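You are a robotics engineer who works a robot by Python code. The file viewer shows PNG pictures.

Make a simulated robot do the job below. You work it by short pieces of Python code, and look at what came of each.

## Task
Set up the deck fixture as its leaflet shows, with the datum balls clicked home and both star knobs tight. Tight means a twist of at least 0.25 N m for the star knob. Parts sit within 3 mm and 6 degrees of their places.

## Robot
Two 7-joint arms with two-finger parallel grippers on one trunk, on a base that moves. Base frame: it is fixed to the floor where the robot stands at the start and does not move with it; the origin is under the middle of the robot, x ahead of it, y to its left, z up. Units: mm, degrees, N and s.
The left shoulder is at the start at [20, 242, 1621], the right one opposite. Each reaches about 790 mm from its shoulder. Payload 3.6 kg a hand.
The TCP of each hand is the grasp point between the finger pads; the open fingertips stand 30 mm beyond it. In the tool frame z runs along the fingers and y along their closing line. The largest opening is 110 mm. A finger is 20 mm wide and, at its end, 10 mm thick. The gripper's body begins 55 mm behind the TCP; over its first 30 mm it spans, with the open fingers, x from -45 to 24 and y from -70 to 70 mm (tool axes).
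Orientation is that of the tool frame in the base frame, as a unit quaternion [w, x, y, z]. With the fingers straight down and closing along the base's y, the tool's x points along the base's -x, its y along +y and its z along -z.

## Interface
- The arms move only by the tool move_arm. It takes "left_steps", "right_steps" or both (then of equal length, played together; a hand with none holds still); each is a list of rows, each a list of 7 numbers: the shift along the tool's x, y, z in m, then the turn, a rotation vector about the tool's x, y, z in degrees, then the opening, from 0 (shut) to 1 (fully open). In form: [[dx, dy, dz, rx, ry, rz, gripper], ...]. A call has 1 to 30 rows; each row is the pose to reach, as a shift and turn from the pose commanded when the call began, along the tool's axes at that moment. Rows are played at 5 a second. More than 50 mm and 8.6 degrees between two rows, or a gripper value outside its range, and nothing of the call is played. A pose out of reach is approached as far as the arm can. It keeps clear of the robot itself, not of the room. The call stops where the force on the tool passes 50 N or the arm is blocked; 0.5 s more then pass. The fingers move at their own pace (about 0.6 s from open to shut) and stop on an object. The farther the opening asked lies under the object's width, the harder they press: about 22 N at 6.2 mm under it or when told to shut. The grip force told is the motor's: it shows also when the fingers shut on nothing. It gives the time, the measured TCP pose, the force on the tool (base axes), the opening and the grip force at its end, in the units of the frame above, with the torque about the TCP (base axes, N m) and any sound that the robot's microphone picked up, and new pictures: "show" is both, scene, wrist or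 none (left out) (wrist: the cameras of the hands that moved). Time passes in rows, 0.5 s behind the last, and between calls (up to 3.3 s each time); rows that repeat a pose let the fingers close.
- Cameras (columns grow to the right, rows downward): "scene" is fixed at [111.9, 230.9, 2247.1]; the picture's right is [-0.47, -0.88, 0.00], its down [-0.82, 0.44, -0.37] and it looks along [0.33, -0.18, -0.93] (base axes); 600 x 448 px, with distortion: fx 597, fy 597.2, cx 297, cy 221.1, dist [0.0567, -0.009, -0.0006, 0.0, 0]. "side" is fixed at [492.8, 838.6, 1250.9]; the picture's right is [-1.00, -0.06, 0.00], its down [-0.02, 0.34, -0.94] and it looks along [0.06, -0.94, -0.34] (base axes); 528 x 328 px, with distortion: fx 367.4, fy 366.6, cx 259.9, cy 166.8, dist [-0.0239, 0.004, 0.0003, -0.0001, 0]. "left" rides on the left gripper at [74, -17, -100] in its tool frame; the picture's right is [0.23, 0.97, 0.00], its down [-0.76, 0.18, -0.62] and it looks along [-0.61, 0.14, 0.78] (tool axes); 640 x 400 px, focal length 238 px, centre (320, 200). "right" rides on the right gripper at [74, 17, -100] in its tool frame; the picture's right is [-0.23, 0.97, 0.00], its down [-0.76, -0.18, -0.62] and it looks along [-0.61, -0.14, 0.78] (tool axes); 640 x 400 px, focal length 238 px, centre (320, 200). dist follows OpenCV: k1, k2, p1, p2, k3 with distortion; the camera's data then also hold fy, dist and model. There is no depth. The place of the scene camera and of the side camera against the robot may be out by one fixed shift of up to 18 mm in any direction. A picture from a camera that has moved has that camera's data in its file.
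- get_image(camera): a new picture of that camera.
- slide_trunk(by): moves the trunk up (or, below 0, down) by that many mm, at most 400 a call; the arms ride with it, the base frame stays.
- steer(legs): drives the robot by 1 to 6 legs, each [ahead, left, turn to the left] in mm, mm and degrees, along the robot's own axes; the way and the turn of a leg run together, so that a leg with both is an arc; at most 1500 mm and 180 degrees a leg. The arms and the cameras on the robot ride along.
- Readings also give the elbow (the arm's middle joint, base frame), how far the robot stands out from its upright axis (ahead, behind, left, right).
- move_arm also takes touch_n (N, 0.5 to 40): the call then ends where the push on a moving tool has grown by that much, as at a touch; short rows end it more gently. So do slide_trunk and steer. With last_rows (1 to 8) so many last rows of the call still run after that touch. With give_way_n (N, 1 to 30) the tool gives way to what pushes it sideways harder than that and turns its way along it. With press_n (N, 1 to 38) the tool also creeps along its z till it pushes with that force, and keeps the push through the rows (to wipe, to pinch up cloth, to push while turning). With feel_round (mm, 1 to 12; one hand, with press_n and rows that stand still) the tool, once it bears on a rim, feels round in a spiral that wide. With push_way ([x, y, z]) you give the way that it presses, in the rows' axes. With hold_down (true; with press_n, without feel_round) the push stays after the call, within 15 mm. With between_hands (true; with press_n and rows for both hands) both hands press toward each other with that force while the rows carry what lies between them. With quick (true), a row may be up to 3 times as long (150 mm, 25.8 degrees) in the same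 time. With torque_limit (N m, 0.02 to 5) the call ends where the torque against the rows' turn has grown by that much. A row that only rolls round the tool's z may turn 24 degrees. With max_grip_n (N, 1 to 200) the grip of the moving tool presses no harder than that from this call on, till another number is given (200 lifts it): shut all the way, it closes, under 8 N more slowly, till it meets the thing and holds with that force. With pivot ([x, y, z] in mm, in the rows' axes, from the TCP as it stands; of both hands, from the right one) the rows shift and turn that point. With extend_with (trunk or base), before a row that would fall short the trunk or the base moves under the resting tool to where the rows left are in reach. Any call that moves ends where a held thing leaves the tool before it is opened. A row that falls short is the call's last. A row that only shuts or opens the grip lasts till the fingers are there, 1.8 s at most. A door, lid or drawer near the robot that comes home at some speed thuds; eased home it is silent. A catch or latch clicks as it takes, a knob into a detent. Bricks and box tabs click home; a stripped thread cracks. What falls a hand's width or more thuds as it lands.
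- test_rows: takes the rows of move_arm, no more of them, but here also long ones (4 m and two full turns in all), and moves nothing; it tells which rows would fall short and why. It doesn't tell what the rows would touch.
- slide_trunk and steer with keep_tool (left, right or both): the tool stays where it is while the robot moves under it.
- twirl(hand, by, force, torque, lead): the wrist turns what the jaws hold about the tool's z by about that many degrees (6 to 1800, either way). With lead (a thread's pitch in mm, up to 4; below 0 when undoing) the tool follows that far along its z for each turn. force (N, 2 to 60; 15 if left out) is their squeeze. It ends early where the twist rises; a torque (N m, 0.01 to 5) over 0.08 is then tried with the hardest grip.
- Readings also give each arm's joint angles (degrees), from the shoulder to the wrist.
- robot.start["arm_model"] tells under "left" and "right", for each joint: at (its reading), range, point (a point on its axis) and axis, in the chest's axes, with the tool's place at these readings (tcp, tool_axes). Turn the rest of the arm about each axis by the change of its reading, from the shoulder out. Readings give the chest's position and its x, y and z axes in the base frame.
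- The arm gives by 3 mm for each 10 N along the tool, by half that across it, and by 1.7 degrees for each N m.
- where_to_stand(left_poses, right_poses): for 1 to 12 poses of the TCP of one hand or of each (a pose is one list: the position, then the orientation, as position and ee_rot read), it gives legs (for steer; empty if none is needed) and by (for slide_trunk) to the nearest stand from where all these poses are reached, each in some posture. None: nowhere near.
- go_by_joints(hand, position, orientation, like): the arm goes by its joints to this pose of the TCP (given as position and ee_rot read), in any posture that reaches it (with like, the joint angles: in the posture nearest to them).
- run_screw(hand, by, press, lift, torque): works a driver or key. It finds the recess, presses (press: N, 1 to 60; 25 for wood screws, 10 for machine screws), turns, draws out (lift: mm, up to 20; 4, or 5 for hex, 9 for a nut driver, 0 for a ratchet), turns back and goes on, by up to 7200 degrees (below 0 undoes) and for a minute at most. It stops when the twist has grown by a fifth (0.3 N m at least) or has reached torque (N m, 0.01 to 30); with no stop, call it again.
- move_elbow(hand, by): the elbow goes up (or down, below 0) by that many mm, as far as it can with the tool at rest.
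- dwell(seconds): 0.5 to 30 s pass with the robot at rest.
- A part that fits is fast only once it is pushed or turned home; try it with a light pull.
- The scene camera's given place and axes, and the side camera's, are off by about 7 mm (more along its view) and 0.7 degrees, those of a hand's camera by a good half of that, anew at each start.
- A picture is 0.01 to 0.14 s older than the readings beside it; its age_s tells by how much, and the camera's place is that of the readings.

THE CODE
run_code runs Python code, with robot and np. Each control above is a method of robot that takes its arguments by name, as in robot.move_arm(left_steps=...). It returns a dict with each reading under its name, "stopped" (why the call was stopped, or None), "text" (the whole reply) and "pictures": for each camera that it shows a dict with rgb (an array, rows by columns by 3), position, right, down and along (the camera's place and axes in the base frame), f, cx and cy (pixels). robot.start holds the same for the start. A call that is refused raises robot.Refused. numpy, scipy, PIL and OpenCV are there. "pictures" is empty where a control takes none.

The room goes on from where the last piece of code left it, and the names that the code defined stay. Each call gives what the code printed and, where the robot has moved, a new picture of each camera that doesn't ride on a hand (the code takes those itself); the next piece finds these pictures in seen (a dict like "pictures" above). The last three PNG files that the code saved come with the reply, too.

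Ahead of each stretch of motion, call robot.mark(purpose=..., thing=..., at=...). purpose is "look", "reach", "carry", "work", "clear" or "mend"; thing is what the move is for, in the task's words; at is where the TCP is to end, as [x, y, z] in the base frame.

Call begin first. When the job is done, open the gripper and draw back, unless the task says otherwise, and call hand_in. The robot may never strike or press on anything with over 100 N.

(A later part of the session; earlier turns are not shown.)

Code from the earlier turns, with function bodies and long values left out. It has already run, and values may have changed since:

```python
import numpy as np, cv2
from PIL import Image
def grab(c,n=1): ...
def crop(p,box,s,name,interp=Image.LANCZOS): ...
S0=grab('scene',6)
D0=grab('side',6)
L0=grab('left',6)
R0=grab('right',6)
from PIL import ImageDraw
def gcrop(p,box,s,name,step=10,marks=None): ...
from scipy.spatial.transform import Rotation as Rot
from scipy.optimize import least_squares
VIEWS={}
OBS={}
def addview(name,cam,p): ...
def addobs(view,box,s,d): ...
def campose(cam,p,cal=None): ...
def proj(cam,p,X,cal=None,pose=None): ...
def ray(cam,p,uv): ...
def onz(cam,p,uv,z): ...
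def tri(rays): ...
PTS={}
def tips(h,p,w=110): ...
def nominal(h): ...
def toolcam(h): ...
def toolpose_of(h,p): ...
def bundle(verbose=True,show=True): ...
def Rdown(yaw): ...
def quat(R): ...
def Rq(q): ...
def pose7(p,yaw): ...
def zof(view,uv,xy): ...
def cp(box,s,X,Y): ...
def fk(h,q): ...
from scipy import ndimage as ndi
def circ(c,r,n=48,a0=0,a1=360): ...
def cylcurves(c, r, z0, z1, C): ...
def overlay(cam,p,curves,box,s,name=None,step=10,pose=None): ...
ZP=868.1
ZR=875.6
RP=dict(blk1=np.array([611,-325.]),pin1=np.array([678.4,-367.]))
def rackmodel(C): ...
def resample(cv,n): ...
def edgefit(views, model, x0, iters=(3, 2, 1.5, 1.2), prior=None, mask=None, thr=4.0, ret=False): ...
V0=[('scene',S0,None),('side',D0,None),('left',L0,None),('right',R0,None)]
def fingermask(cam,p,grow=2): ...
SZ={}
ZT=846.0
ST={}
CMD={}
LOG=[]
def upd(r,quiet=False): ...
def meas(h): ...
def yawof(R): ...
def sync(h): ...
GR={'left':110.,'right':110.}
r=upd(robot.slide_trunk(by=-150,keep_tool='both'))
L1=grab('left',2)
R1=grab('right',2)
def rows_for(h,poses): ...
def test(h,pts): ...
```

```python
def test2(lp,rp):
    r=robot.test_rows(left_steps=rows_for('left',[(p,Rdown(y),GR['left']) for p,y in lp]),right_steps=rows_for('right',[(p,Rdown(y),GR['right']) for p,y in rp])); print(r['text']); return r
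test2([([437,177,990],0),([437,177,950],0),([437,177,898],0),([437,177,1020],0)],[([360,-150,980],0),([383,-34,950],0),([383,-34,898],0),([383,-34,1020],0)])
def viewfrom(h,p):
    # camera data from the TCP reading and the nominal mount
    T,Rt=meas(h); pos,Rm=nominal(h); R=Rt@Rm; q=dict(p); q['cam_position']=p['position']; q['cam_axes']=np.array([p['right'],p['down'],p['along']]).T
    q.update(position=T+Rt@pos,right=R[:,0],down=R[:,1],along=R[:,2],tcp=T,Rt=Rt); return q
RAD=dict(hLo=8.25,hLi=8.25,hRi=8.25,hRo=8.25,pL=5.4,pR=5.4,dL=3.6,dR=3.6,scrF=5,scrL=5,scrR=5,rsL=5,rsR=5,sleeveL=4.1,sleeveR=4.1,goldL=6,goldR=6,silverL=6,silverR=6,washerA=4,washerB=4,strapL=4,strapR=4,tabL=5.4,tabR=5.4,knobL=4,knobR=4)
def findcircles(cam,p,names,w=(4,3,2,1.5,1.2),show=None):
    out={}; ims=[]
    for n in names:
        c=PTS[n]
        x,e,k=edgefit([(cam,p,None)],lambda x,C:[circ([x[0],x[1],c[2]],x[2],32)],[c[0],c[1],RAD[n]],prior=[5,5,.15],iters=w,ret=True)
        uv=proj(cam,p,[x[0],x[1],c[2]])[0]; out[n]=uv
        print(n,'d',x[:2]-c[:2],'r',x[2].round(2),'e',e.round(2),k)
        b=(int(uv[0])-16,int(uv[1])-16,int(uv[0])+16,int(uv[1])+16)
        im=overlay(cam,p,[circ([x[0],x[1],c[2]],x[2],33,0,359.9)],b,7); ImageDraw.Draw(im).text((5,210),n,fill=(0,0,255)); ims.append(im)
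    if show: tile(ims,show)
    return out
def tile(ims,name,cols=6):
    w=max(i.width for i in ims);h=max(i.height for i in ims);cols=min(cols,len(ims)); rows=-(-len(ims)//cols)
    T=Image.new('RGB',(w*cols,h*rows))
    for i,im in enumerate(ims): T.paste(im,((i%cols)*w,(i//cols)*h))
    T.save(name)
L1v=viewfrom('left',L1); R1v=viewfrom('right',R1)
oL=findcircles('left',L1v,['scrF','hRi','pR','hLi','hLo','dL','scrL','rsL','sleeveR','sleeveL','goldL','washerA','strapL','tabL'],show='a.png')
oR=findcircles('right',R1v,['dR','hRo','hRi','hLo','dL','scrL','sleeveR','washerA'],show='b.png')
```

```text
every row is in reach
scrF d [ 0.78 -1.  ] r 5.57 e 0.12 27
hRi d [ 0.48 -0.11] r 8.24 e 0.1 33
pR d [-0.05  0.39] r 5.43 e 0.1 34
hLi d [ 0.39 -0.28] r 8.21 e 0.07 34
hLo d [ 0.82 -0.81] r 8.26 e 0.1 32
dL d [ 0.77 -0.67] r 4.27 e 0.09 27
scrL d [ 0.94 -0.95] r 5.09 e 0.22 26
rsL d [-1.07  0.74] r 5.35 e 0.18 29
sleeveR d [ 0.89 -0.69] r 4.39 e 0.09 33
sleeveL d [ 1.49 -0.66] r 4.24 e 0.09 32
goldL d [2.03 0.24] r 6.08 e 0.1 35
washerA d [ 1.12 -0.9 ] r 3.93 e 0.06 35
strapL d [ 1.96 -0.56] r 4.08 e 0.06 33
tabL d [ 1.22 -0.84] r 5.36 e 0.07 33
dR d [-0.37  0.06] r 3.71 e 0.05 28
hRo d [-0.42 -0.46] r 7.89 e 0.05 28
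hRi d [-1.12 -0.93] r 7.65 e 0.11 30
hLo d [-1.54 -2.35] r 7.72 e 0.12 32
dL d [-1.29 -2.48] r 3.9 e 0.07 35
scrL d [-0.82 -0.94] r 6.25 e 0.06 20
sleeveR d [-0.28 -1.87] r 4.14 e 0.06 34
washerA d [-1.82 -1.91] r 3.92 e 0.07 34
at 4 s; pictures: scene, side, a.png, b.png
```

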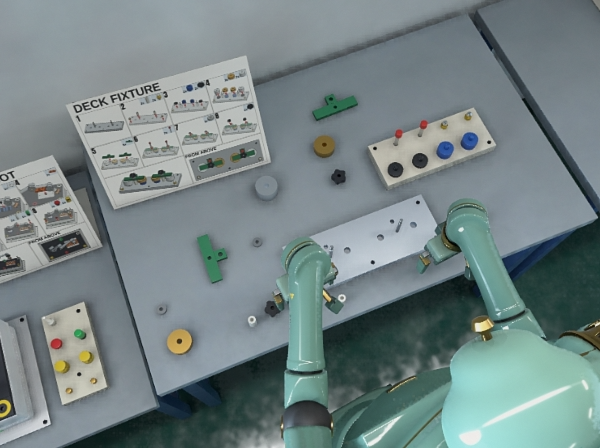

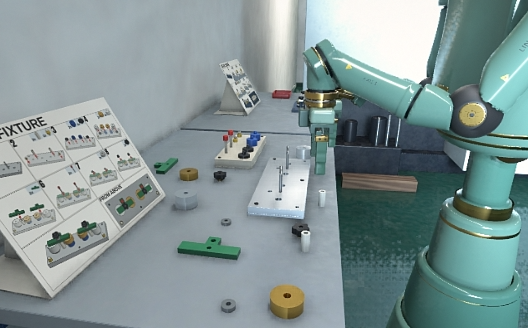

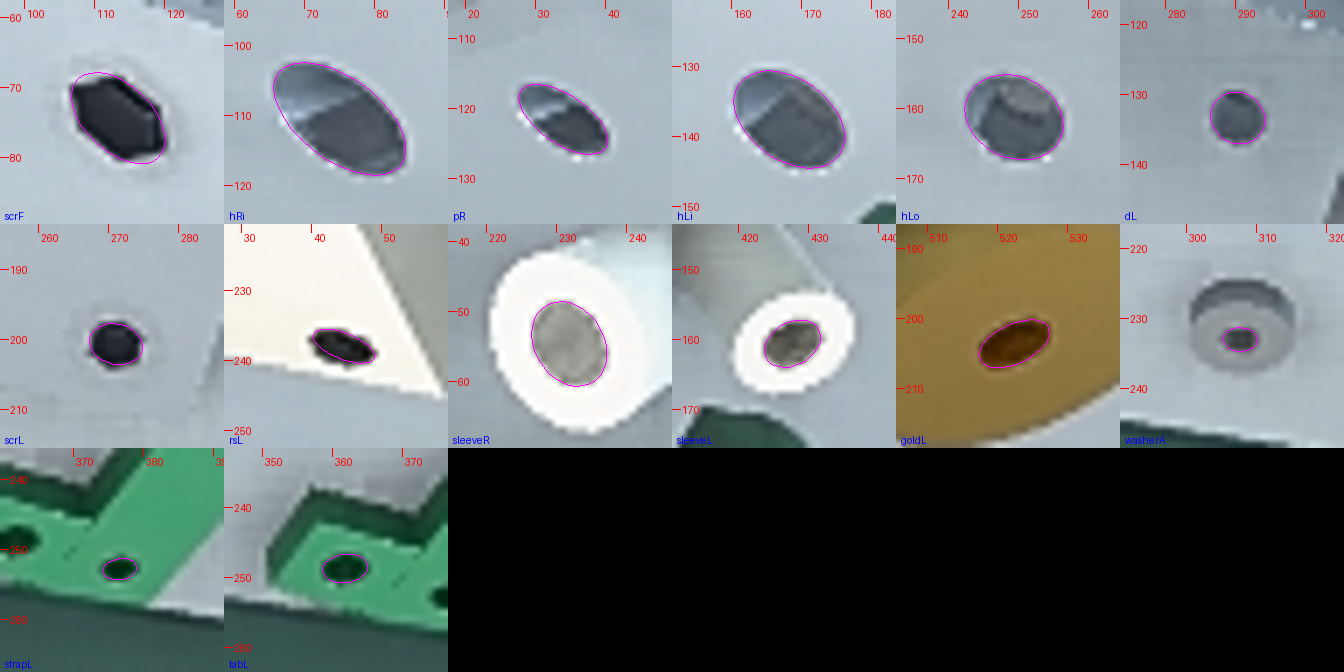

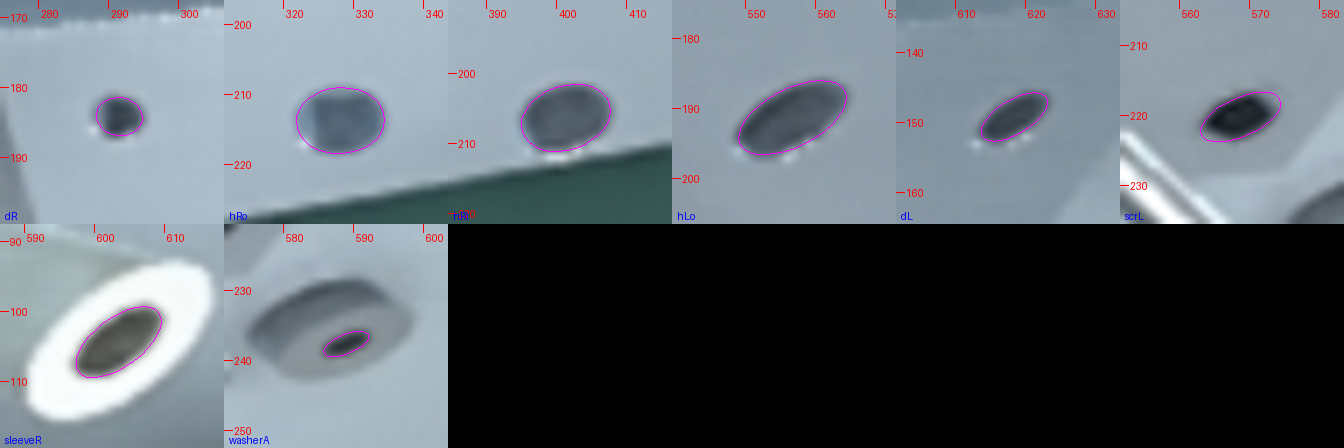

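```python
def viewfrom2(h,p,st):
    old=dict(ST); ST.update(st); q=viewfrom(h,p); ST.update(old); return q
st0={k:v for k,v in robot.start.items() if k not in('pictures','text')}
addview('L1','left',L1); addview('R1','right',R1)
OBS['L1']={k:v for k,v in oL.items() if k not in('scrF','rsL')}; OBS['R1']={k:v for k,v in oR.items() if k not in('scrL',)}
print('camera data'); bundle(show=False); print(PTS['hLo'],PTS['hRo'],PTS['sleeveL'],PTS['sleeveR'])
VIEWS['L0']=('left',viewfrom2('left',L0,st0));VIEWS['R0']=('right',viewfrom2('right',R0,st0));VIEWS['L1']=('left',L1v);VIEWS['R1']=('right',R1v)
print('readings'); bundle()
```

```text
camera data
S0 rms 0.12 [] 
D0 rms 0.13 [] 
L0 rms 0.12 [] [-0.3   0.35  0.71 -0.08  0.01 -0.06]
R0 rms 0.12 [] [-0.11  0.21 -0.33 -0.    0.04  0.06]
L1 rms 0.06 [] [ 0.08 -0.35 -0.34  0.05 -0.03 -0.02]
R1 rms 0.09 [] [ 0.23 -0.32 -0.03  0.03 -0.   -0.02]
tips left [ 0.05 -0.04 -0.05 -0.32 -0.02 -0.02  0.05  0.4 ]
tips right [-0.12  0.04  0.2   0.04 -0.02  0.03 -0.09 -0.04]
{'scene': array([  4.02,  -8.21, -15.97,   0.14,  -0.21,   0.06]), 'side': array([ -0.95, -17.12,  -0.8 ,  -0.42,   0.11,  -0.04]), 'left': array([-2.57, -1.76,  4.69, -0.39, -0.23, -0.02]), 'right': array([-1.23,  4.37, -4.81,  0.14,  0.41,  0.33])} tipgeo [-0.38 -0.01  0.14] cost 44.1445968071019
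[496.12 -19.19 867.92] [ 466.55 -289.24  868.  ] [438.84 176.76 885.66] [384.34 -34.55 886.  ]
readings
S0 rms 0.12 [] 
D0 rms 0.12 [] 
L0 rms 0.12 [] [-0.05  0.28  0.09 -0.05  0.01 -0.01]
R0 rms 0.12 [] [-0.28 -0.09  0.09  0.03 -0.02  0.02]
L1 rms 0.06 [] [ 0.05 -0.46  0.29  0.05 -0.01 -0.07]
R1 rms 0.09 [] [ 0.27  0.22 -0.43 -0.    0.04  0.06]
tips left [ 0.04 -0.04 -0.08 -0.31 -0.04 -0.02  0.06  0.43]
tips right [-0.09  0.1   0.23  0.09 -0.04 -0.04 -0.08 -0.12]
{'scene': array([ 3.89, -9.46, -9.31,  0.03, -0.14,  0.05]), 'side': array([  0.3 , -17.27,   4.46,  -0.45,   0.16,  -0.13]), 'left': array([-2.64, -1.38,  4.89, -0.23, -0.21,  0.  ]), 'right': array([-1.19,  4.58, -4.64,  0.22,  0.39,  0.37])} tipgeo [-0.39 -0.06  0.14] cost 41.65083033430648
cBL [567.81  28.17 868.06] [1.12 0.7  1.48]
cBR [ 526.68 -350.03  867.99] [1.08 0.72 1.48]
cFL [433.08  42.65 867.99] [0.89 0.56 1.47]
dL [448.7   22.5  867.93] [0.86 0.48 1.46]
dR [ 411.26 -319.91  867.97] [0.89 0.59 1.47]
goldL [476.24 344.71 868.06] [1.05 1.14 1.52]
goldR [ 770.05 -204.35  867.35] [1.6  1.13 2.  ]
hLi [ 484.52 -109.42  868.02] [0.93 0.45 1.47]
hLo [494.33 -19.79 867.93] [0.93 0.45 1.47]
hRi [ 474.58 -198.85  867.99] [0.91 0.44 1.46]
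hRo [ 464.85 -288.6   868.02] [0.95 0.55 1.47]
knobL [443.82 118.86 868.26] [0.92 0.65 1.53]
knobR [ 672.04 -193.13  868.17] [1.37 1.01 1.88]
pL [517.76 -67.27 868.02] [1.02 0.59 1.47]
pR [ 497.7  -246.63  868.02] [0.98 0.6  1.47]
rBL [ 706.39 -299.22  875.98] [1.48 1.03 1.88]
rFL [ 583.89 -286.22  875.5 ] [1.16 0.71 1.66]
rFR [ 551.86 -596.36  874.92] [1.44 1.8  2.15]
rsL [ 692.66 -313.12  876.13] [1.45 1.05 1.88]
rsR [ 566.29 -582.99  877.06] [1.42 1.75 2.12]
scrF [ 428.33 -148.81  868.11] [0.86 0.44 1.47]
scrL [548.85  11.61 868.13] [1.04 0.53 1.47]
scrR [ 511.25 -331.42  868.11] [1.04 0.68 1.48]
silverL [729.44 -12.38 881.55] [1.45 0.77 1.76]
silverR [ 407.89 -425.76  882.8 ] [1.05 1.03 1.85]
sleeveL [437.4  175.31 885.89] [0.9  0.73 1.49]
sleeveR [383.1  -35.08 886.  ] [0.77 0.38 1.41]
strapL [631.53 197.57 857.6 ] [1.25 0.88 1.61]
strapR [ 861.97 -289.95  857.93] [1.89 1.39 2.21]
studLb [490.01 -65.12 868.09] [0.95 0.5  1.47]
studLt [489.22 -64.23 940.8 ] [0.9  0.44 1.45]
studRb [ 469.9  -244.33  868.1 ] [0.95 0.54 1.47]
studRt [ 470.13 -244.4   941.1 ] [0.9  0.53 1.47]
tabL [627.8  169.69 857.36] [1.23 0.83 1.61]
tabR [ 889.86 -292.53  857.76] [1.97 1.43 2.26]
washerA [614.97  74.42 853.68] [1.17 0.65 1.6 ]
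washerB [570.62 353.11 854.06] [1.23 1.2  1.63]
at 4 s; pictures: none, as the robot has not moved
```

```python
YAW={'left':0.,'right':0.}
def plan(h,wps,T=2.0,n=None):
    # wps: (pos,yaw,grip[,mm per row]); returns smooth samples of x,y,z,yaw,grip
    pts=[np.array([*CMD[h][0],YAW[h],GR[h]])]; ts=[0.]
    for w in wps:
        q=np.array([*w[0],pts[-1][3] if w[1] is None else w[1],pts[-1][4] if w[2] is None else w[2]],float); v=w[3] if len(w)>3 else 42.
        d=max(np.linalg.norm(q[:3]-pts[-1][:3])/v,abs(q[3]-pts[-1][3])/8.0,1e-3); pts.append(q); ts.append(ts[-1]+d)
    pts=np.array(pts); ts=np.array(ts); tot=ts[-1]+T; N=int(np.ceil(tot-1e-6)) if n is None else n
    out=[]
    for t in np.linspace(0,tot,N+1)[1:]:
        tt=np.linspace(t-T,t,21); out.append([np.interp(tt,ts,pts[:,k]).mean() for k in range(5)])
    return np.array(out)
def brief(r,hs):
    for h in hs:
        print(f"{h} t={r['time']} p={r[h+'_position']} yaw={yawof(Rq(r[h+'_ee_rot'])):.1f} F={r[h+'_wrist_force']} T={r[h+'_wrist_torque']} w={r[h+'_width']} g={r[h+'_gripper_force']} elbow={r[h+'_elbow']} q={r[h+'_joint angles']}")
    known=('time','left_','right_','trunk travel','robot x','stands out','chest ')
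    ex=[l for l in r['text'].split('\n') if not l.startswith(known) or 'mean' in l]
    if ex or r['stopped']: print('  >>',r['stopped'],ex)
def after(r,h,tgt=None):
    p,R=meas(h); y=yawof(R); ref=YAW[h] if tgt is None else tgt[3]; y=ref+(y-ref+180)%360-180
    if tgt is not None and r['stopped'] is None and np.linalg.norm(p-tgt[:3])<1.5 and abs(y-tgt[3])<1:
        Rc=Rdown(tgt[3]); dR=Rot.from_matrix(Rc.T@R).as_rotvec()
        CMD[h]=((p+tgt[:3])/2,Rc@Rot.from_rotvec(dR*0.5).as_matrix()); YAW[h]=(y+tgt[3])/2
    else: CMD[h]=(p,R); YAW[h]=y
def torows(h,S):
    rows=rows_for(h,[(s[:3],Rdown(s[3]),s[4]) for s in S])
    return rows
def go(left=None,right=None,T=2.0,dry=False,hold=0,check=True,**kw):
    W={h:w for h,w in(('left',left),('right',right)) if w}
    N=max(len(plan(h,w,T)) for h,w in W.items()); S={h:plan(h,w,T,N) for h,w in W.items()}
    if hold: S={h:np.vstack([s]+[s[-1:]]*hold) for h,s in S.items()}
    N+=hold
    if N>30: raise Exception(f'too many rows {N}')
    args={h+'_steps':torows(h,S[h]) for h in S}
    if dry or check:
        t=robot.test_rows(**args)['text']
        if dry: print(N,'rows;',t); return S
        if 'every row is in reach' not in t: raise Exception(t)
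    r=upd(robot.move_arm(**args,**kw))
    for h in S: GR[h]=S[h][-1][4]; after(r,h,S[h][-1])
    brief(r,list(S)); return r
def look(h,n=3): return viewfrom(h,grab(h,n))
sync('left');sync('right')
robot.mark(purpose='reach',thing='the two sleeves',at=[437,175,945])
sl=PTS['sleeveL']; sr=PTS['sleeveR']
r=go(left=[([sl[0],sl[1]-10,985],0,50),([sl[0],sl[1],945],0,42,25)],right=[([372,-120,975],0,60),([sr[0],sr[1],945],0,42)])
L2=look('left');R2=look('right')
crop(L2,(0,0,640,300),2.5,'a.png');crop(R2,(0,0,640,300),2.5,'b.png');
```

```text
left t=6.1 p=[436.3, 175.4, 943.4] yaw=-0.1 F=[-0.1, -0.2, 0.6] T=[-0.02, 0.0, 0.03] w=43.0 g=0.0 elbow=[165.1, 275.3, 1143.4] q=[22.6, 8.2, -24.3, 77.2, 54.4, -115.6, 59.8]
right t=6.1 p=[382.7, -33.6, 944.6] yaw=-0.1 F=[0.6, 0.1, -0.8] T=[-0.01, 0.03, -0.01] w=42.1 g=0.1 elbow=[138.7, -190.8, 1134.7] q=[17.8, -6.7, -32.2, 78.5, 43.4, -118.6, 73.2]
  >> None ["left joints allow a turn about the tool's z of: [240.0, -100.0]", "right joints allow a turn about the tool's z of: [0.0, -270.0]"]
at 6 s; pictures: scene, side, a.png, b.png
```

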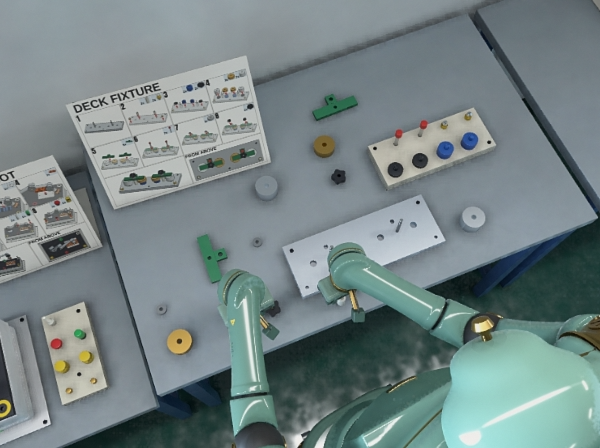

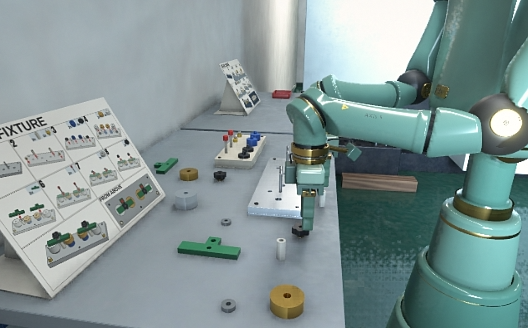

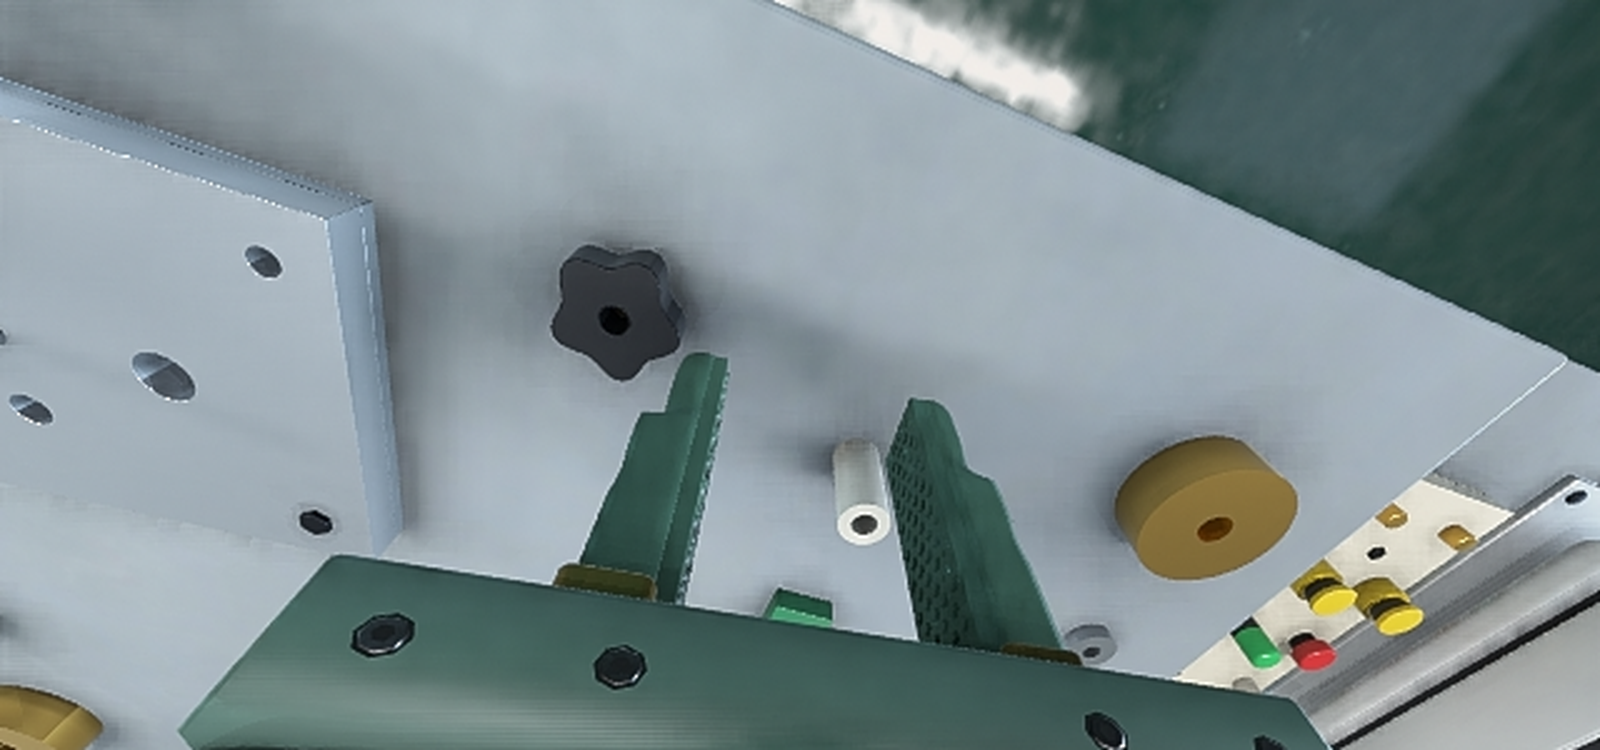

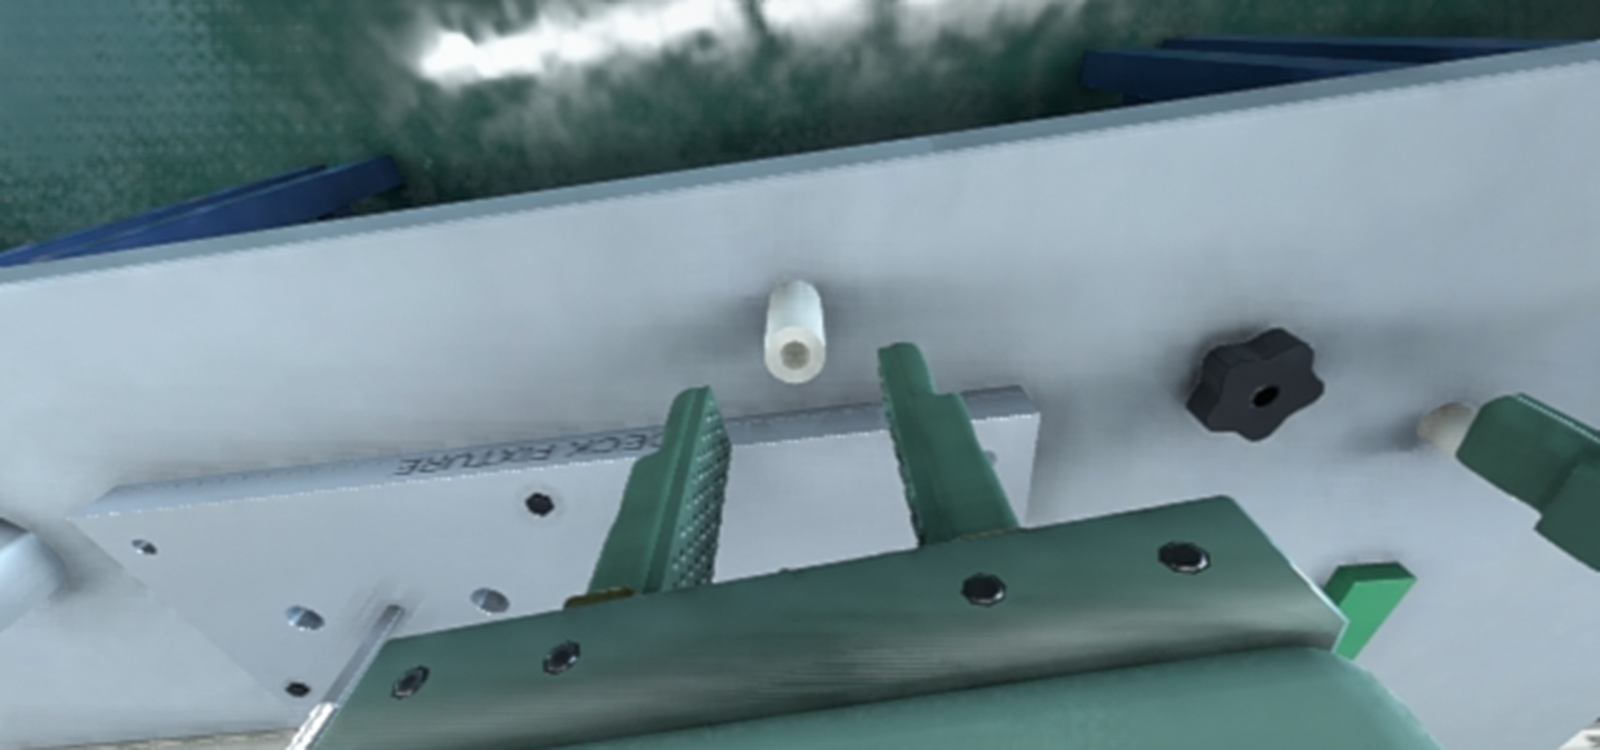

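```python
D2=grab('side',3); S2=grab('scene',3)
print('sleeveL now',onz('left',L2,cp((0,0),2.5,863,523),886))
print('knobL',onz('left',L2,cp((0,0),2.5,614,320),868.2),onz('right',R2,cp((0,0),2.5,1266,396),868.2),PTS['knobL'])
print('goldL',onz('left',L2,cp((0,0),2.5,1215,528),868.),PTS['goldL'])
print('sleeveR',onz('right',R2,cp((0,0),2.5,795,355),886),PTS['sleeveR'])
print('dL',onz('left',L2,cp((0,0),2.5,263,262),868),PTS['dL'])
print(LOG[-1]['text'])
a=gcrop(D0,(240,170,340,280),7,'a.png');b=gcrop(D2,(240,170,340,280),7,'a.png');tile([a,b],'a.png')
gcrop(S2,(200,230,400,370),6,'b.png');
```

```text
sleeveL now [488.93 206.22 886.  ]
knobL [443.74 117.36 868.2 ] [443.51 118.6  868.2 ] [443.82 118.86 868.26]
goldL [475.73 343.43 868.  ] [476.24 344.71 868.06]
sleeveR [382.66 -35.09 886.  ] [383.1  -35.08 886.  ]
dL [448.79  20.93 868.  ] [448.7   22.5  867.93]
time: 6.1
left_position: [436.3, 175.4, 943.4]
left_ee_rot: [-0.002, 0.001, 1.0, -0.001]
left_wrist_force: [-0.1, -0.2, 0.6]
left_wrist_torque: [-0.02, 0.0, 0.03]
left_width: 43.0
left_gripper_force: 0.0
left_joint angles: [22.6, 8.2, -24.3, 77.2, 54.4, -115.6, 59.8]
left_elbow: [165.1, 275.3, 1143.4]
right_position: [382.7, -33.6, 944.6]
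right_ee_rot: [0.0, 0.001, 1.0, 0.0]
right_wrist_force: [0.6, 0.1, -0.8]
right_wrist_torque: [-0.01, 0.03, -0.01]
right_width: 42.1
right_gripper_force: 0.1
right_joint angles: [17.8, -6.7, -32.2, 78.5, 43.4, -118.6, 73.2]
right_elbow: [138.7, -190.8, 1134.7]
left joints allow a turn about the tool's z of: [240.0, -100.0]
right joints allow a turn about the tool's z of: [0.0, -270.0]
trunk travel left (down, up): [-535.0, 228.0]
robot x, y, heading: [1.2, 0.7, 0.2]
stands out: [496.0, 270.0, 342.0, 301.0]
chest position: [7.8, -0.1, 1421.7]
chest axes: [[0.9998, 0.0, -0.0185], [0.0, 1.0, -0.0001], [0.0185, 0.0001, 0.9998]]
at 6 s; pictures: a.png, b.png
```

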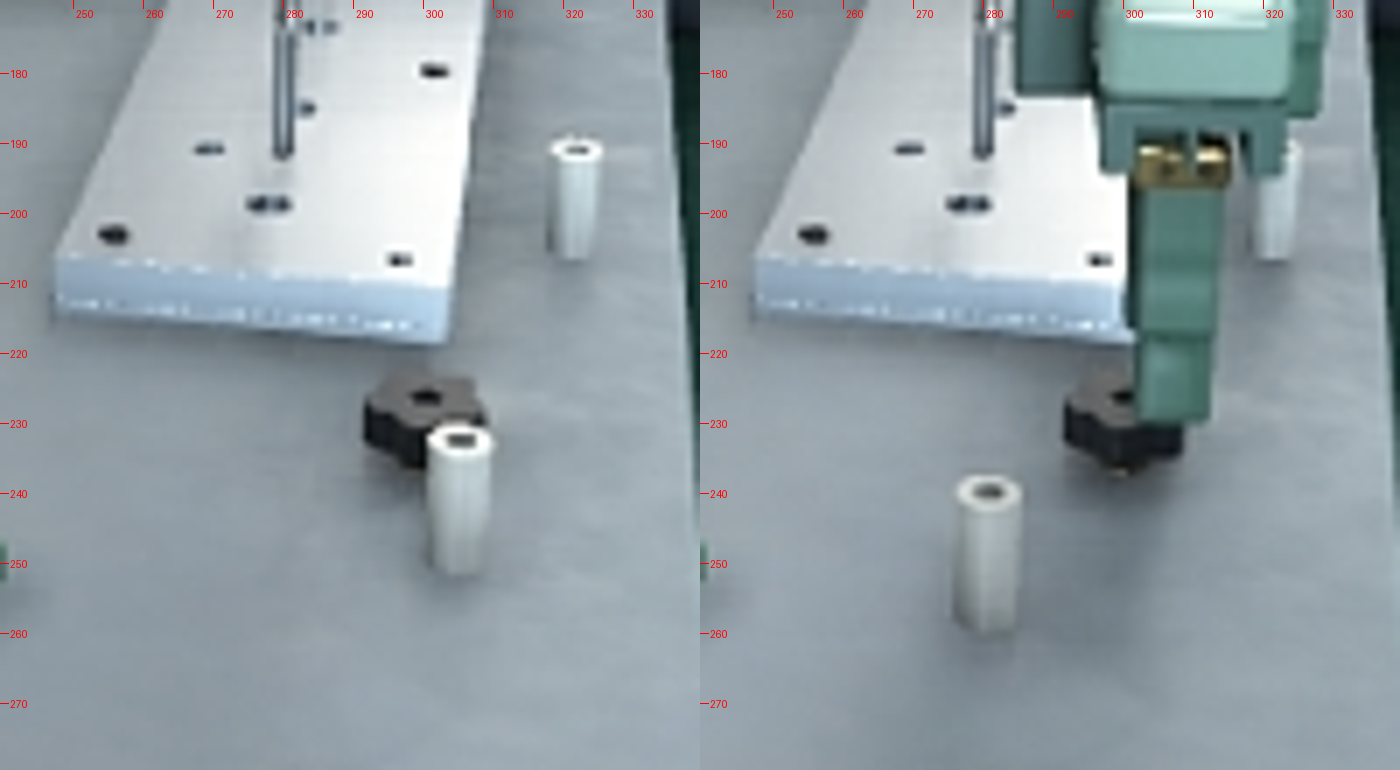

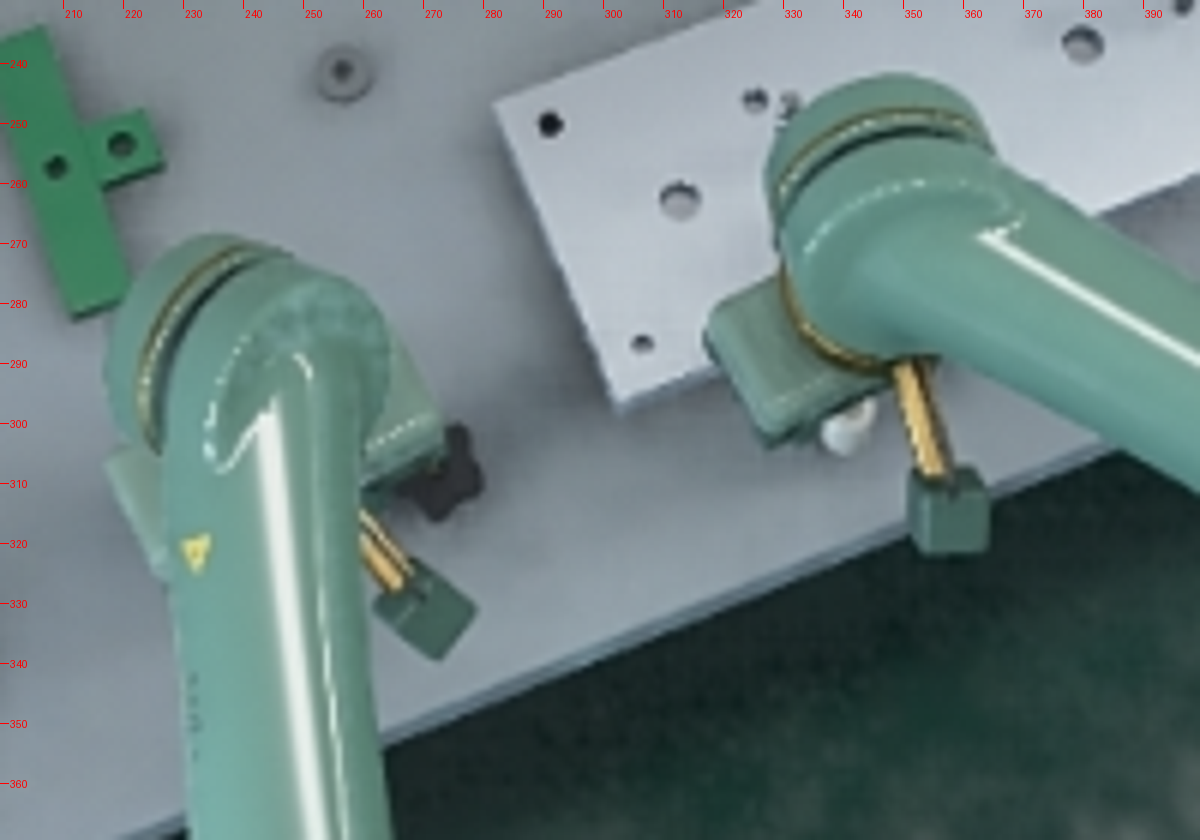

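```python
PTS['sleeveL2']=np.array([489,207,886.]); RAD['sleeveL2']=4.1
addview('L2','left',L2); addview('R2','right',R2); addview('D2','side',D2); addview('S2','scene',S2)
OBS['L2']=findcircles('left',L2,['dL','hLo','pL','goldL','sleeveL2','knobL'],show='a.png')
OBS['R2']=findcircles('right',R2,['sleeveR','dR','hRo','hRi','knobL'],show='b.png')
addobs('D2',(240,170),7,dict(sleeveL2=(989-700,492)))
addobs('S2',(200,230),6,dict(scrL=(550,124),hLo=(679,200),pL=(755,100),dL=(642,344)))
bundle(show=False)
for n in['sleeveL2','sleeveR','hLo','hRo','studLt','studRt']: print(n,PTS[n])
def fitcyl(h,p,xy,r,z0,z1,rh=None,free_r=True,w=(5,3,2,1.5,1.2),show=None,mask=fingermask):
    m=lambda x,C: cylcurves(x[:2],x[2],z0,z1,C)+([circ([x[0],x[1],z1],x[3],24)] if rh else [])
    x,e,k=edgefit([(h,p,None)],m,[xy[0],xy[1],r,rh or 1],prior=[10,10,.3,.3],mask=mask,ret=True,iters=w)
    print('fit',x,'moved',x[:2]-np.array(xy[:2]),'e',e.round(2),k)
    if show:
        cv=m(x,campose(h,p)[0]); uv=proj(h,p,np.concatenate(cv)); a=uv.min(0).astype(int)-15; b=uv.max(0).astype(int)+15
        overlay(h,p,cv,(a[0],a[1],b[0],b[1]),max(2,int(600/max(b-a))),show)
    return x
a=fitcyl('left',L2,PTS['sleeveL2'],9,ZT,886,4.1); b=fitcyl('right',R2,PTS['sleeveR'],9,ZT,886,4.1)
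```

```text
dL d [ 0.12 -1.48] r 4.29 e 0.09 33
hLo d [ 0.42 -1.55] r 8.3 e 0.09 33
pL d [-0.08 -1.82] r 5.41 e 0.08 31
goldL d [ 0.1  -0.81] r 6.14 e 0.06 35
sleeveL2 d [ 0.65 -0.04] r 4.37 e 0.05 34
knobL d [ 0.14 -1.4 ] r 4.41 e 0.09 35
sleeveR d [-0.27 -0.07] r 4.3 e 0.03 33
dR d [-0.94  1.69] r 3.9 e 0.1 31
hRo d [-1.02  1.74] r 7.64 e 0.11 32
hRi d [-0.81  0.63] r 7.98 e 0.1 29
knobL d [-0.03 -0.26] r 3.82 e 0.12 32
S0 rms 0.12 [] 
D0 rms 0.13 [] 
L0 rms 0.12 [] [-0.25  0.14  0.21 -0.04 -0.   -0.  ]
R0 rms 0.12 [] [-0.23 -0.16  0.09  0.05 -0.01  0.03]
L1 rms 0.07 [] [-0.18 -0.49  0.21  0.05 -0.03 -0.07]
R1 rms 0.1 [] [ 0.26  0.25 -0.51 -0.    0.05  0.08]
L2 rms 0.09 [] [ 0.44 -0.06  0.29 -0.    0.03 -0.01]
R2 rms 0.06 [] [-0.04  0.29 -0.25 -0.04 -0.03 -0.05]
D2 rms 0.49 [] 
S2 rms 0.1 [] 
tips left [-0.01 -0.04 -0.12 -0.3   0.01  0.01  0.1   0.46]
tips right [-0.03  0.06  0.28  0.03 -0.1  -0.02 -0.13 -0.11]
{'scene': array([ 4.46, -8.95, -7.79,  0.05, -0.15,  0.06]), 'side': array([  0.29, -18.22,   5.75,  -0.47,   0.17,  -0.14]), 'left': array([-2.6 , -1.41,  4.79, -0.24, -0.22, -0.  ]), 'right': array([-1.04,  4.51, -4.94,  0.18,  0.34,  0.35])} tipgeo [-0.38  0.    0.14] cost 49.77281623991633
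sleeveL2 [487.69 206.84 887.9 ]
sleeveR [382.96 -35.35 886.48]
hLo [494.19 -20.06 868.42]
hRo [ 464.68 -288.59  868.47]
studLt [488.94 -64.47 941.28]
studRt [ 469.88 -244.45  941.54]
fit [489.68 206.92   9.09   4.38] moved [2.   0.08] e 0.08 112
fit [382.82 -35.14   9.09   4.29] moved [-0.15  0.21] e 0.08 100
at 6 s; pictures: a.png, b.png
```

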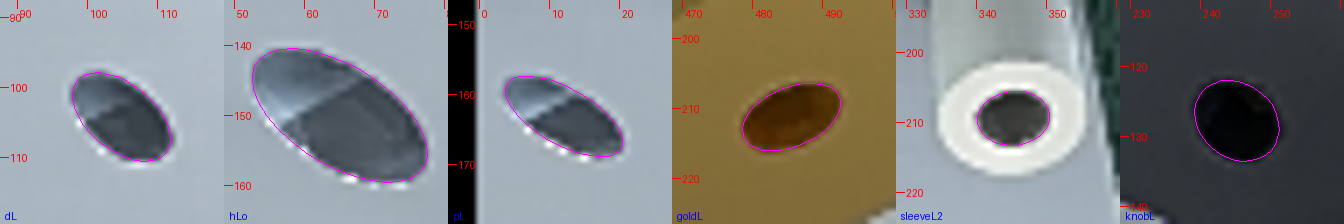

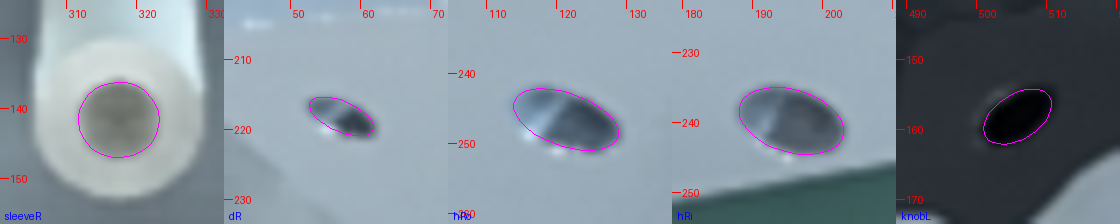

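```python
ZP=868.4; ZT=846.4; ZR=876.2
def grip(hs,width=0,n=3,**kw):
    hs=[hs] if isinstance(hs,str) else hs
    r=upd(robot.move_arm(**{h+'_steps':[[0,0,0,0,0,0,width/110]]*n for h in hs},**kw))
    for h in hs: GR[h]=width; after(r,h,np.array([*CMD[h][0],YAW[h],width]))
    brief(r,hs); return r
def go(left=None,right=None,T=2.0,dry=False,hold=0,check=True,endgrip=None,**kw):
    W={h:w for h,w in(('left',left),('right',right)) if w}
    N=max(len(plan(h,w,T)) for h,w in W.items()); S={h:plan(h,w,T,N) for h,w in W.items()}
    if hold: S={h:np.vstack([s]+[s[-1:]]*hold) for h,s in S.items()}
    N+=hold
    if endgrip is not None:
        for h in S:
            g=endgrip.get(h) if isinstance(endgrip,dict) else endgrip
            e=S[h][-1].copy()
            if g is not None: e[4]=g
            S[h]=np.vstack([S[h],S[h][-1],e,e])
        N+=3
    if N>30: raise Exception(f'too many rows {N}')
    args={h+'_steps':torows(h,S[h]) for h in S}
    if dry or check:
        t=robot.test_rows(**args)['text']
        if dry: print(N,'rows;',t); return S
        if 'every row is in reach' not in t: raise Exception(t)
    r=upd(robot.move_arm(**args,**kw))
    for h in S: GR[h]=S[h][-1][4]; after(r,h,S[h][-1])
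    brief(r,list(S)); return r
robot.mark(purpose='reach',thing='the two sleeves',at=[489,207,896])
r=go(left=[([489.1,206.9,934],0,42,25),([489.1,206.9,896],0,42,18)],right=[([382.8,-35.2,896],0,42,15)],endgrip=0)
L3=look('left');R3=look('right')
tile([crop(L3,(220,80,420,260),4,'a.png'),crop(R3,(220,80,420,260),4,'b.png')],'a.png')
import os; os.remove('b.png')
```

```text
left t=8.5 p=[490.7, 208.7, 896.9] yaw=0.2 F=[-0.2, 0.4, 0.5] T=[0.01, 0.0, 0.02] w=0.0 g=17.4 elbow=[218.1, 269.0, 1176.9] q=[34.6, 7.4, -27.1, 48.6, 48.1, -92.4, 43.0]
right t=8.5 p=[382.8, -35.5, 896.8] yaw=-0.0 F=[0.1, 0.3, -0.5] T=[0.0, -0.02, 0.03] w=16.9 g=22.2 elbow=[149.0, -194.6, 1138.2] q=[19.6, -5.2, -35.7, 68.0, 39.3, -104.3, 67.9]
  >> None ['left_mean force: [-0.25, -0.27, 0.06]', 'right_mean force: [-0.03, -0.25, 0.03]', "left joints allow a turn about the tool's z of: [220.0, -150.0]", "right joints allow a turn about the tool's z of: [10.0, -260.0]"]
at 9 s; pictures: scene, side, a.png
```

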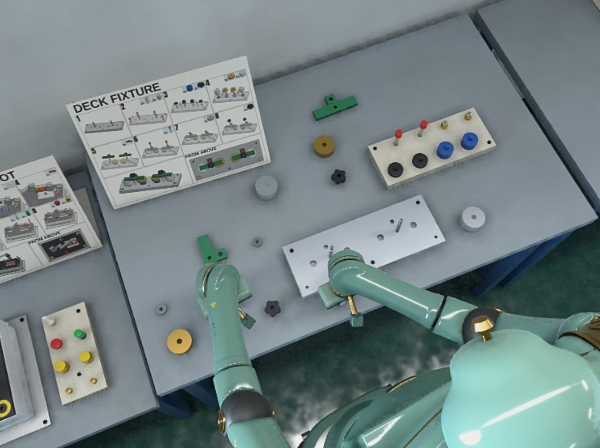

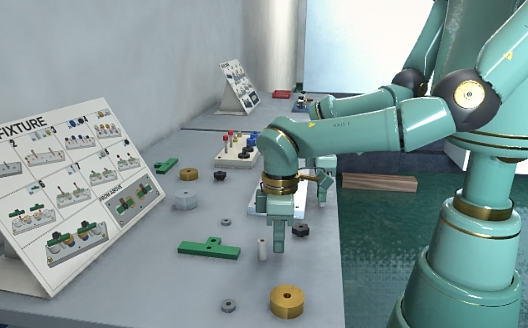

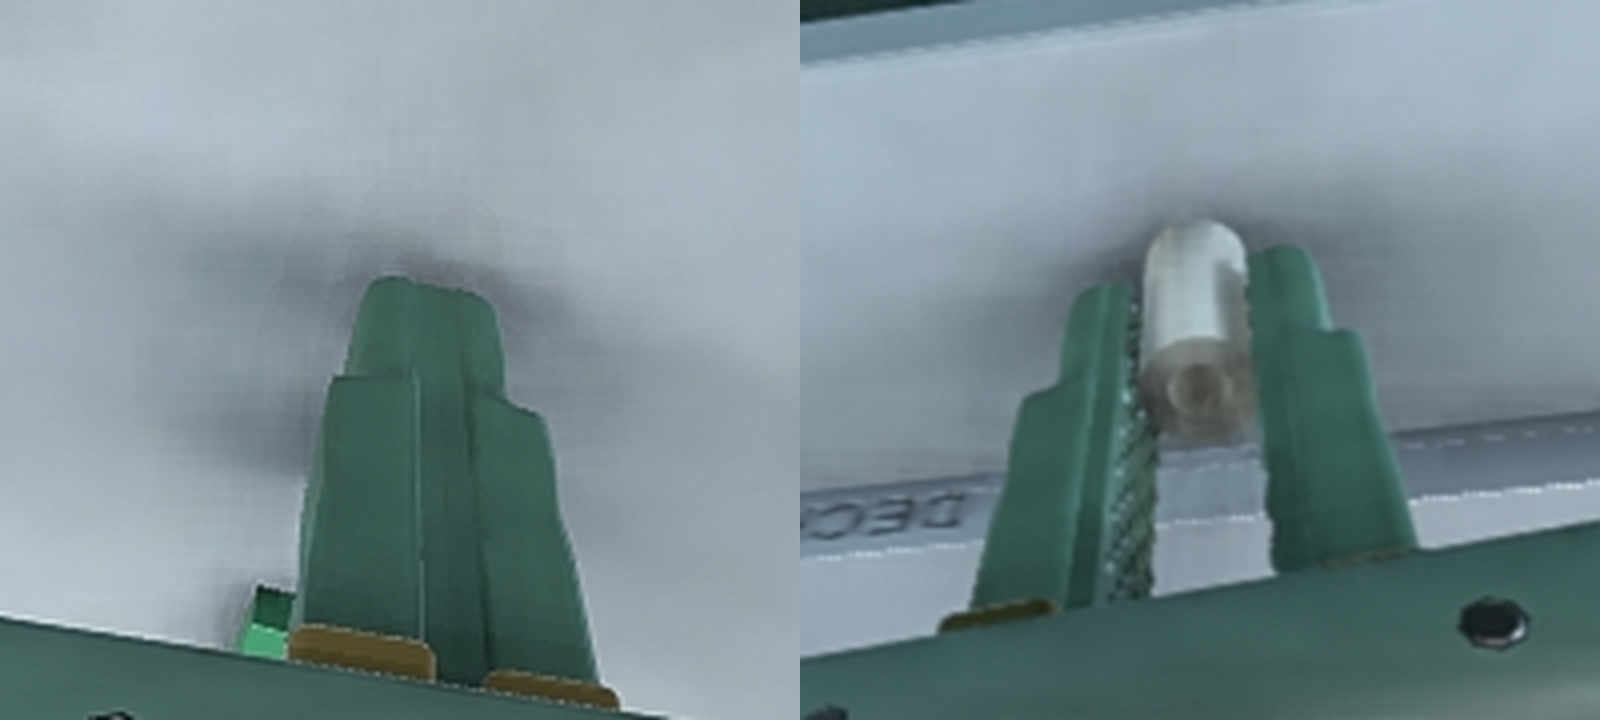

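```python
D3=grab('side',3); S3=grab('scene',3)
a=gcrop(D3,(230,190,320,280),9,'a.png'); b=gcrop(S3,(180,240,270,330),9,'a.png'); tile([a,b],'a.png')
x,e,k=edgefit([('side',D3,None)],lambda x,C:cylcurves(x[:2],9,ZT,886.4,C),[525,207],ret=True,iters=(4,3,2,1.5,1)); print(x,e,k)
x2,e,k=edgefit([('side',D2,None)],lambda x,C:cylcurves(x[:2],9,ZT,886.4,C),[489,207],ret=True,iters=(3,2,1.5,1)); print(x2,e,k)
overlay('side',D3,cylcurves(x,9,ZT,886.4,campose('side',D3)[0]),(245,230,285,270),15,'b.png');
```

```text
[523.93 208.4 ] 0.13528922863154585 51
[486.85 205.68] 0.14229348947285095 63
at 9 s; pictures: a.png, b.png
```

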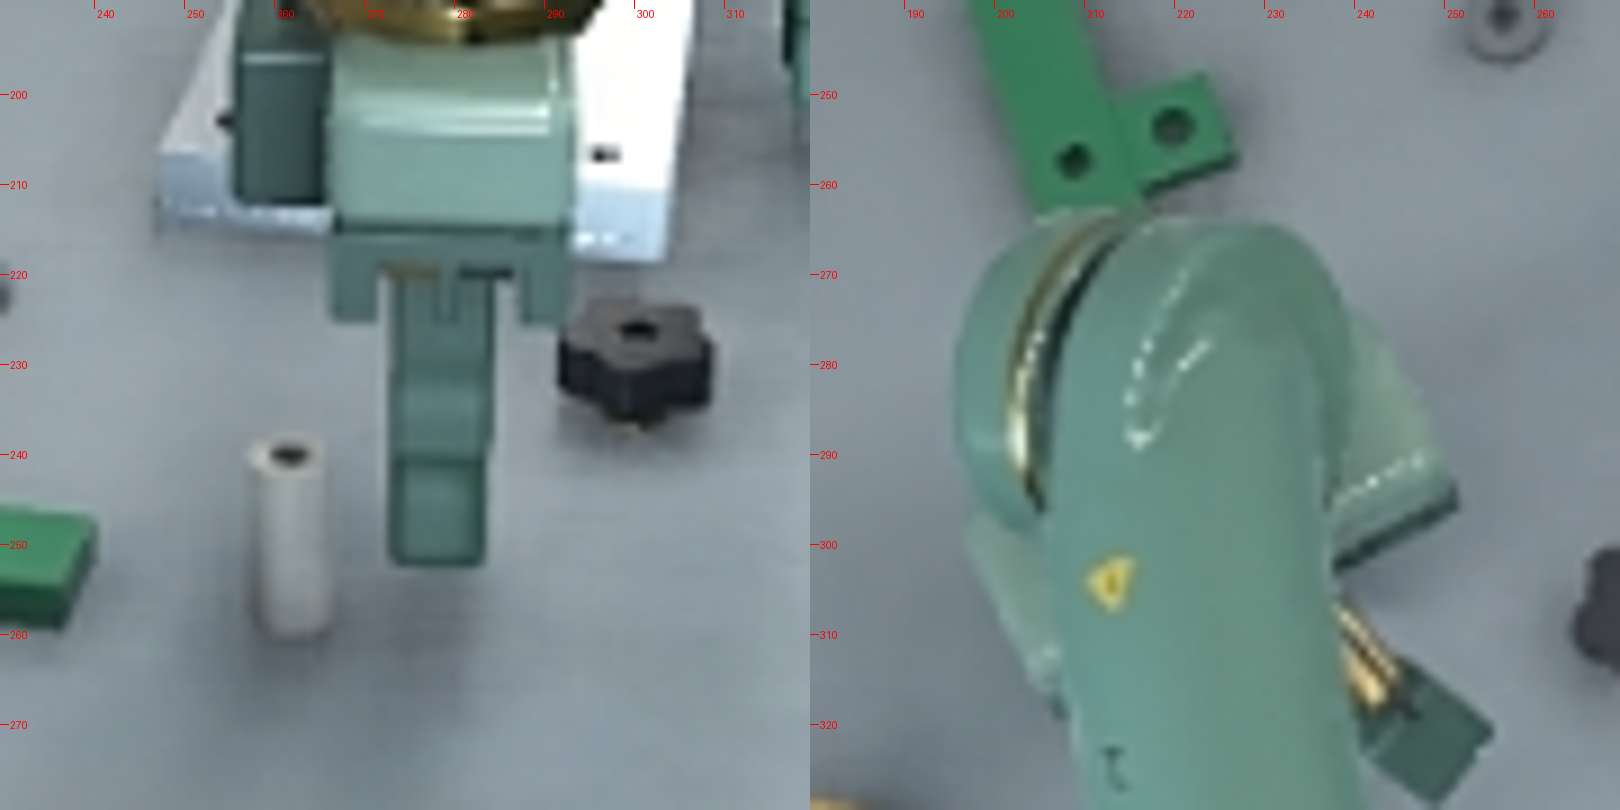

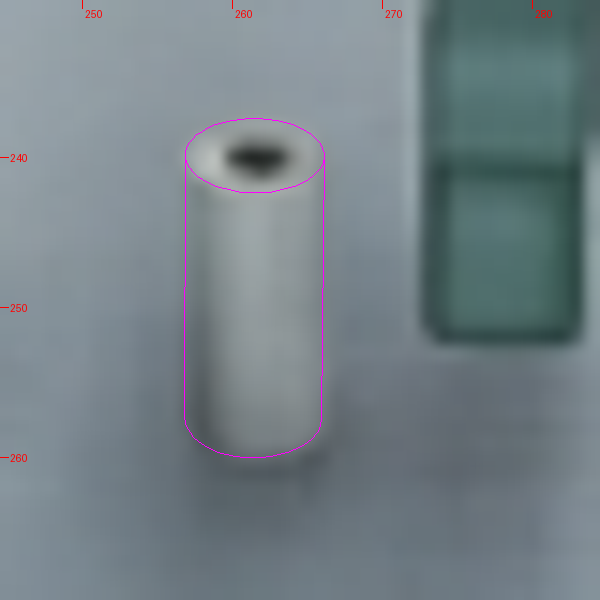

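```python
robot.mark(purpose='mend',thing='left sleeve, which stands farther back',at=[524,208,896])
pl=CMD['left'][0]; pr=CMD['right'][0]
r=go(left=[(pl,0,52)],right=[([pr[0],pr[1],940],0,0,25),([pr[0]+10,pr[1]-30,1012],0,0,35)])
r=upd(robot.slide_trunk(by=-110,keep_tool='both')); brief(r,['left','right']); print(r['chest position'],r['chest axes'])
after(r,'left'); after(r,'right')
L4=look('left'); D4=grab('side',3)
x,e,k=edgefit([('side',D4,None)],lambda x,C:cylcurves(x[:2],9,ZT,886.4,C),[524,208],ret=True,iters=(4,3,2,1.5,1)); print(x,e,k)
a=fitcyl('left',L4,x,9,ZT,886.4,4.3,show='a.png')
```

```text
left t=10.2 p=[490.5, 208.6, 896.7] yaw=0.0 F=[0.4, -0.9, -0.6] T=[0.03, 0.01, 0.0] w=52.4 g=0.0 elbow=[222.3, 270.2, 1174.2] q=[34.7, 7.4, -27.1, 48.4, 48.2, -92.4, 42.6]
right t=10.2 p=[394.7, -67.4, 1011.2] yaw=-0.0 F=[-0.1, 0.0, -0.4] T=[0.02, 0.0, 0.0] w=16.9 g=22.5 elbow=[141.5, -190.9, 1132.1] q=[17.7, -7.2, -25.0, 91.5, 55.7, -141.4, 81.3]
  >> None ["left joints allow a turn about the tool's z of: [220.0, -150.0]", "right joints allow a turn about the tool's z of: [0.0, -270.0]"]
left t=10.6 p=[490.0, 207.2, 896.9] yaw=0.0 F=[-0.1, -0.6, -0.8] T=[0.01, 0.02, -0.01] w=52.4 g=0.1 elbow=[219.0, 268.8, 1177.5] q=[34.7, 7.3, -27.2, 48.3, 48.1, -92.3, 42.6]
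right t=10.6 p=[394.6, -67.2, 1011.1] yaw=-0.0 F=[-0.7, -1.0, 0.3] T=[0.03, 0.0, -0.03] w=16.9 g=21.8 elbow=[141.5, -190.9, 1132.1] q=[17.7, -7.2, -25.1, 91.4, 55.6, -141.3, 81.3]
  >> None ['right hand out of reach, approached as far as the arm can: row 1']
[7.9, 0.0, 1421.5] [[0.9998, 0.0, -0.0186], [0.0, 1.0, -0.0001], [0.0186, 0.0001, 0.9998]]
[519.97 205.53] 0.18292491946040332 39
fit [522.93 206.36   7.75   6.31] moved [2.96 0.84] e 0.25 40
at 11 s; pictures: scene, side, a.png
```

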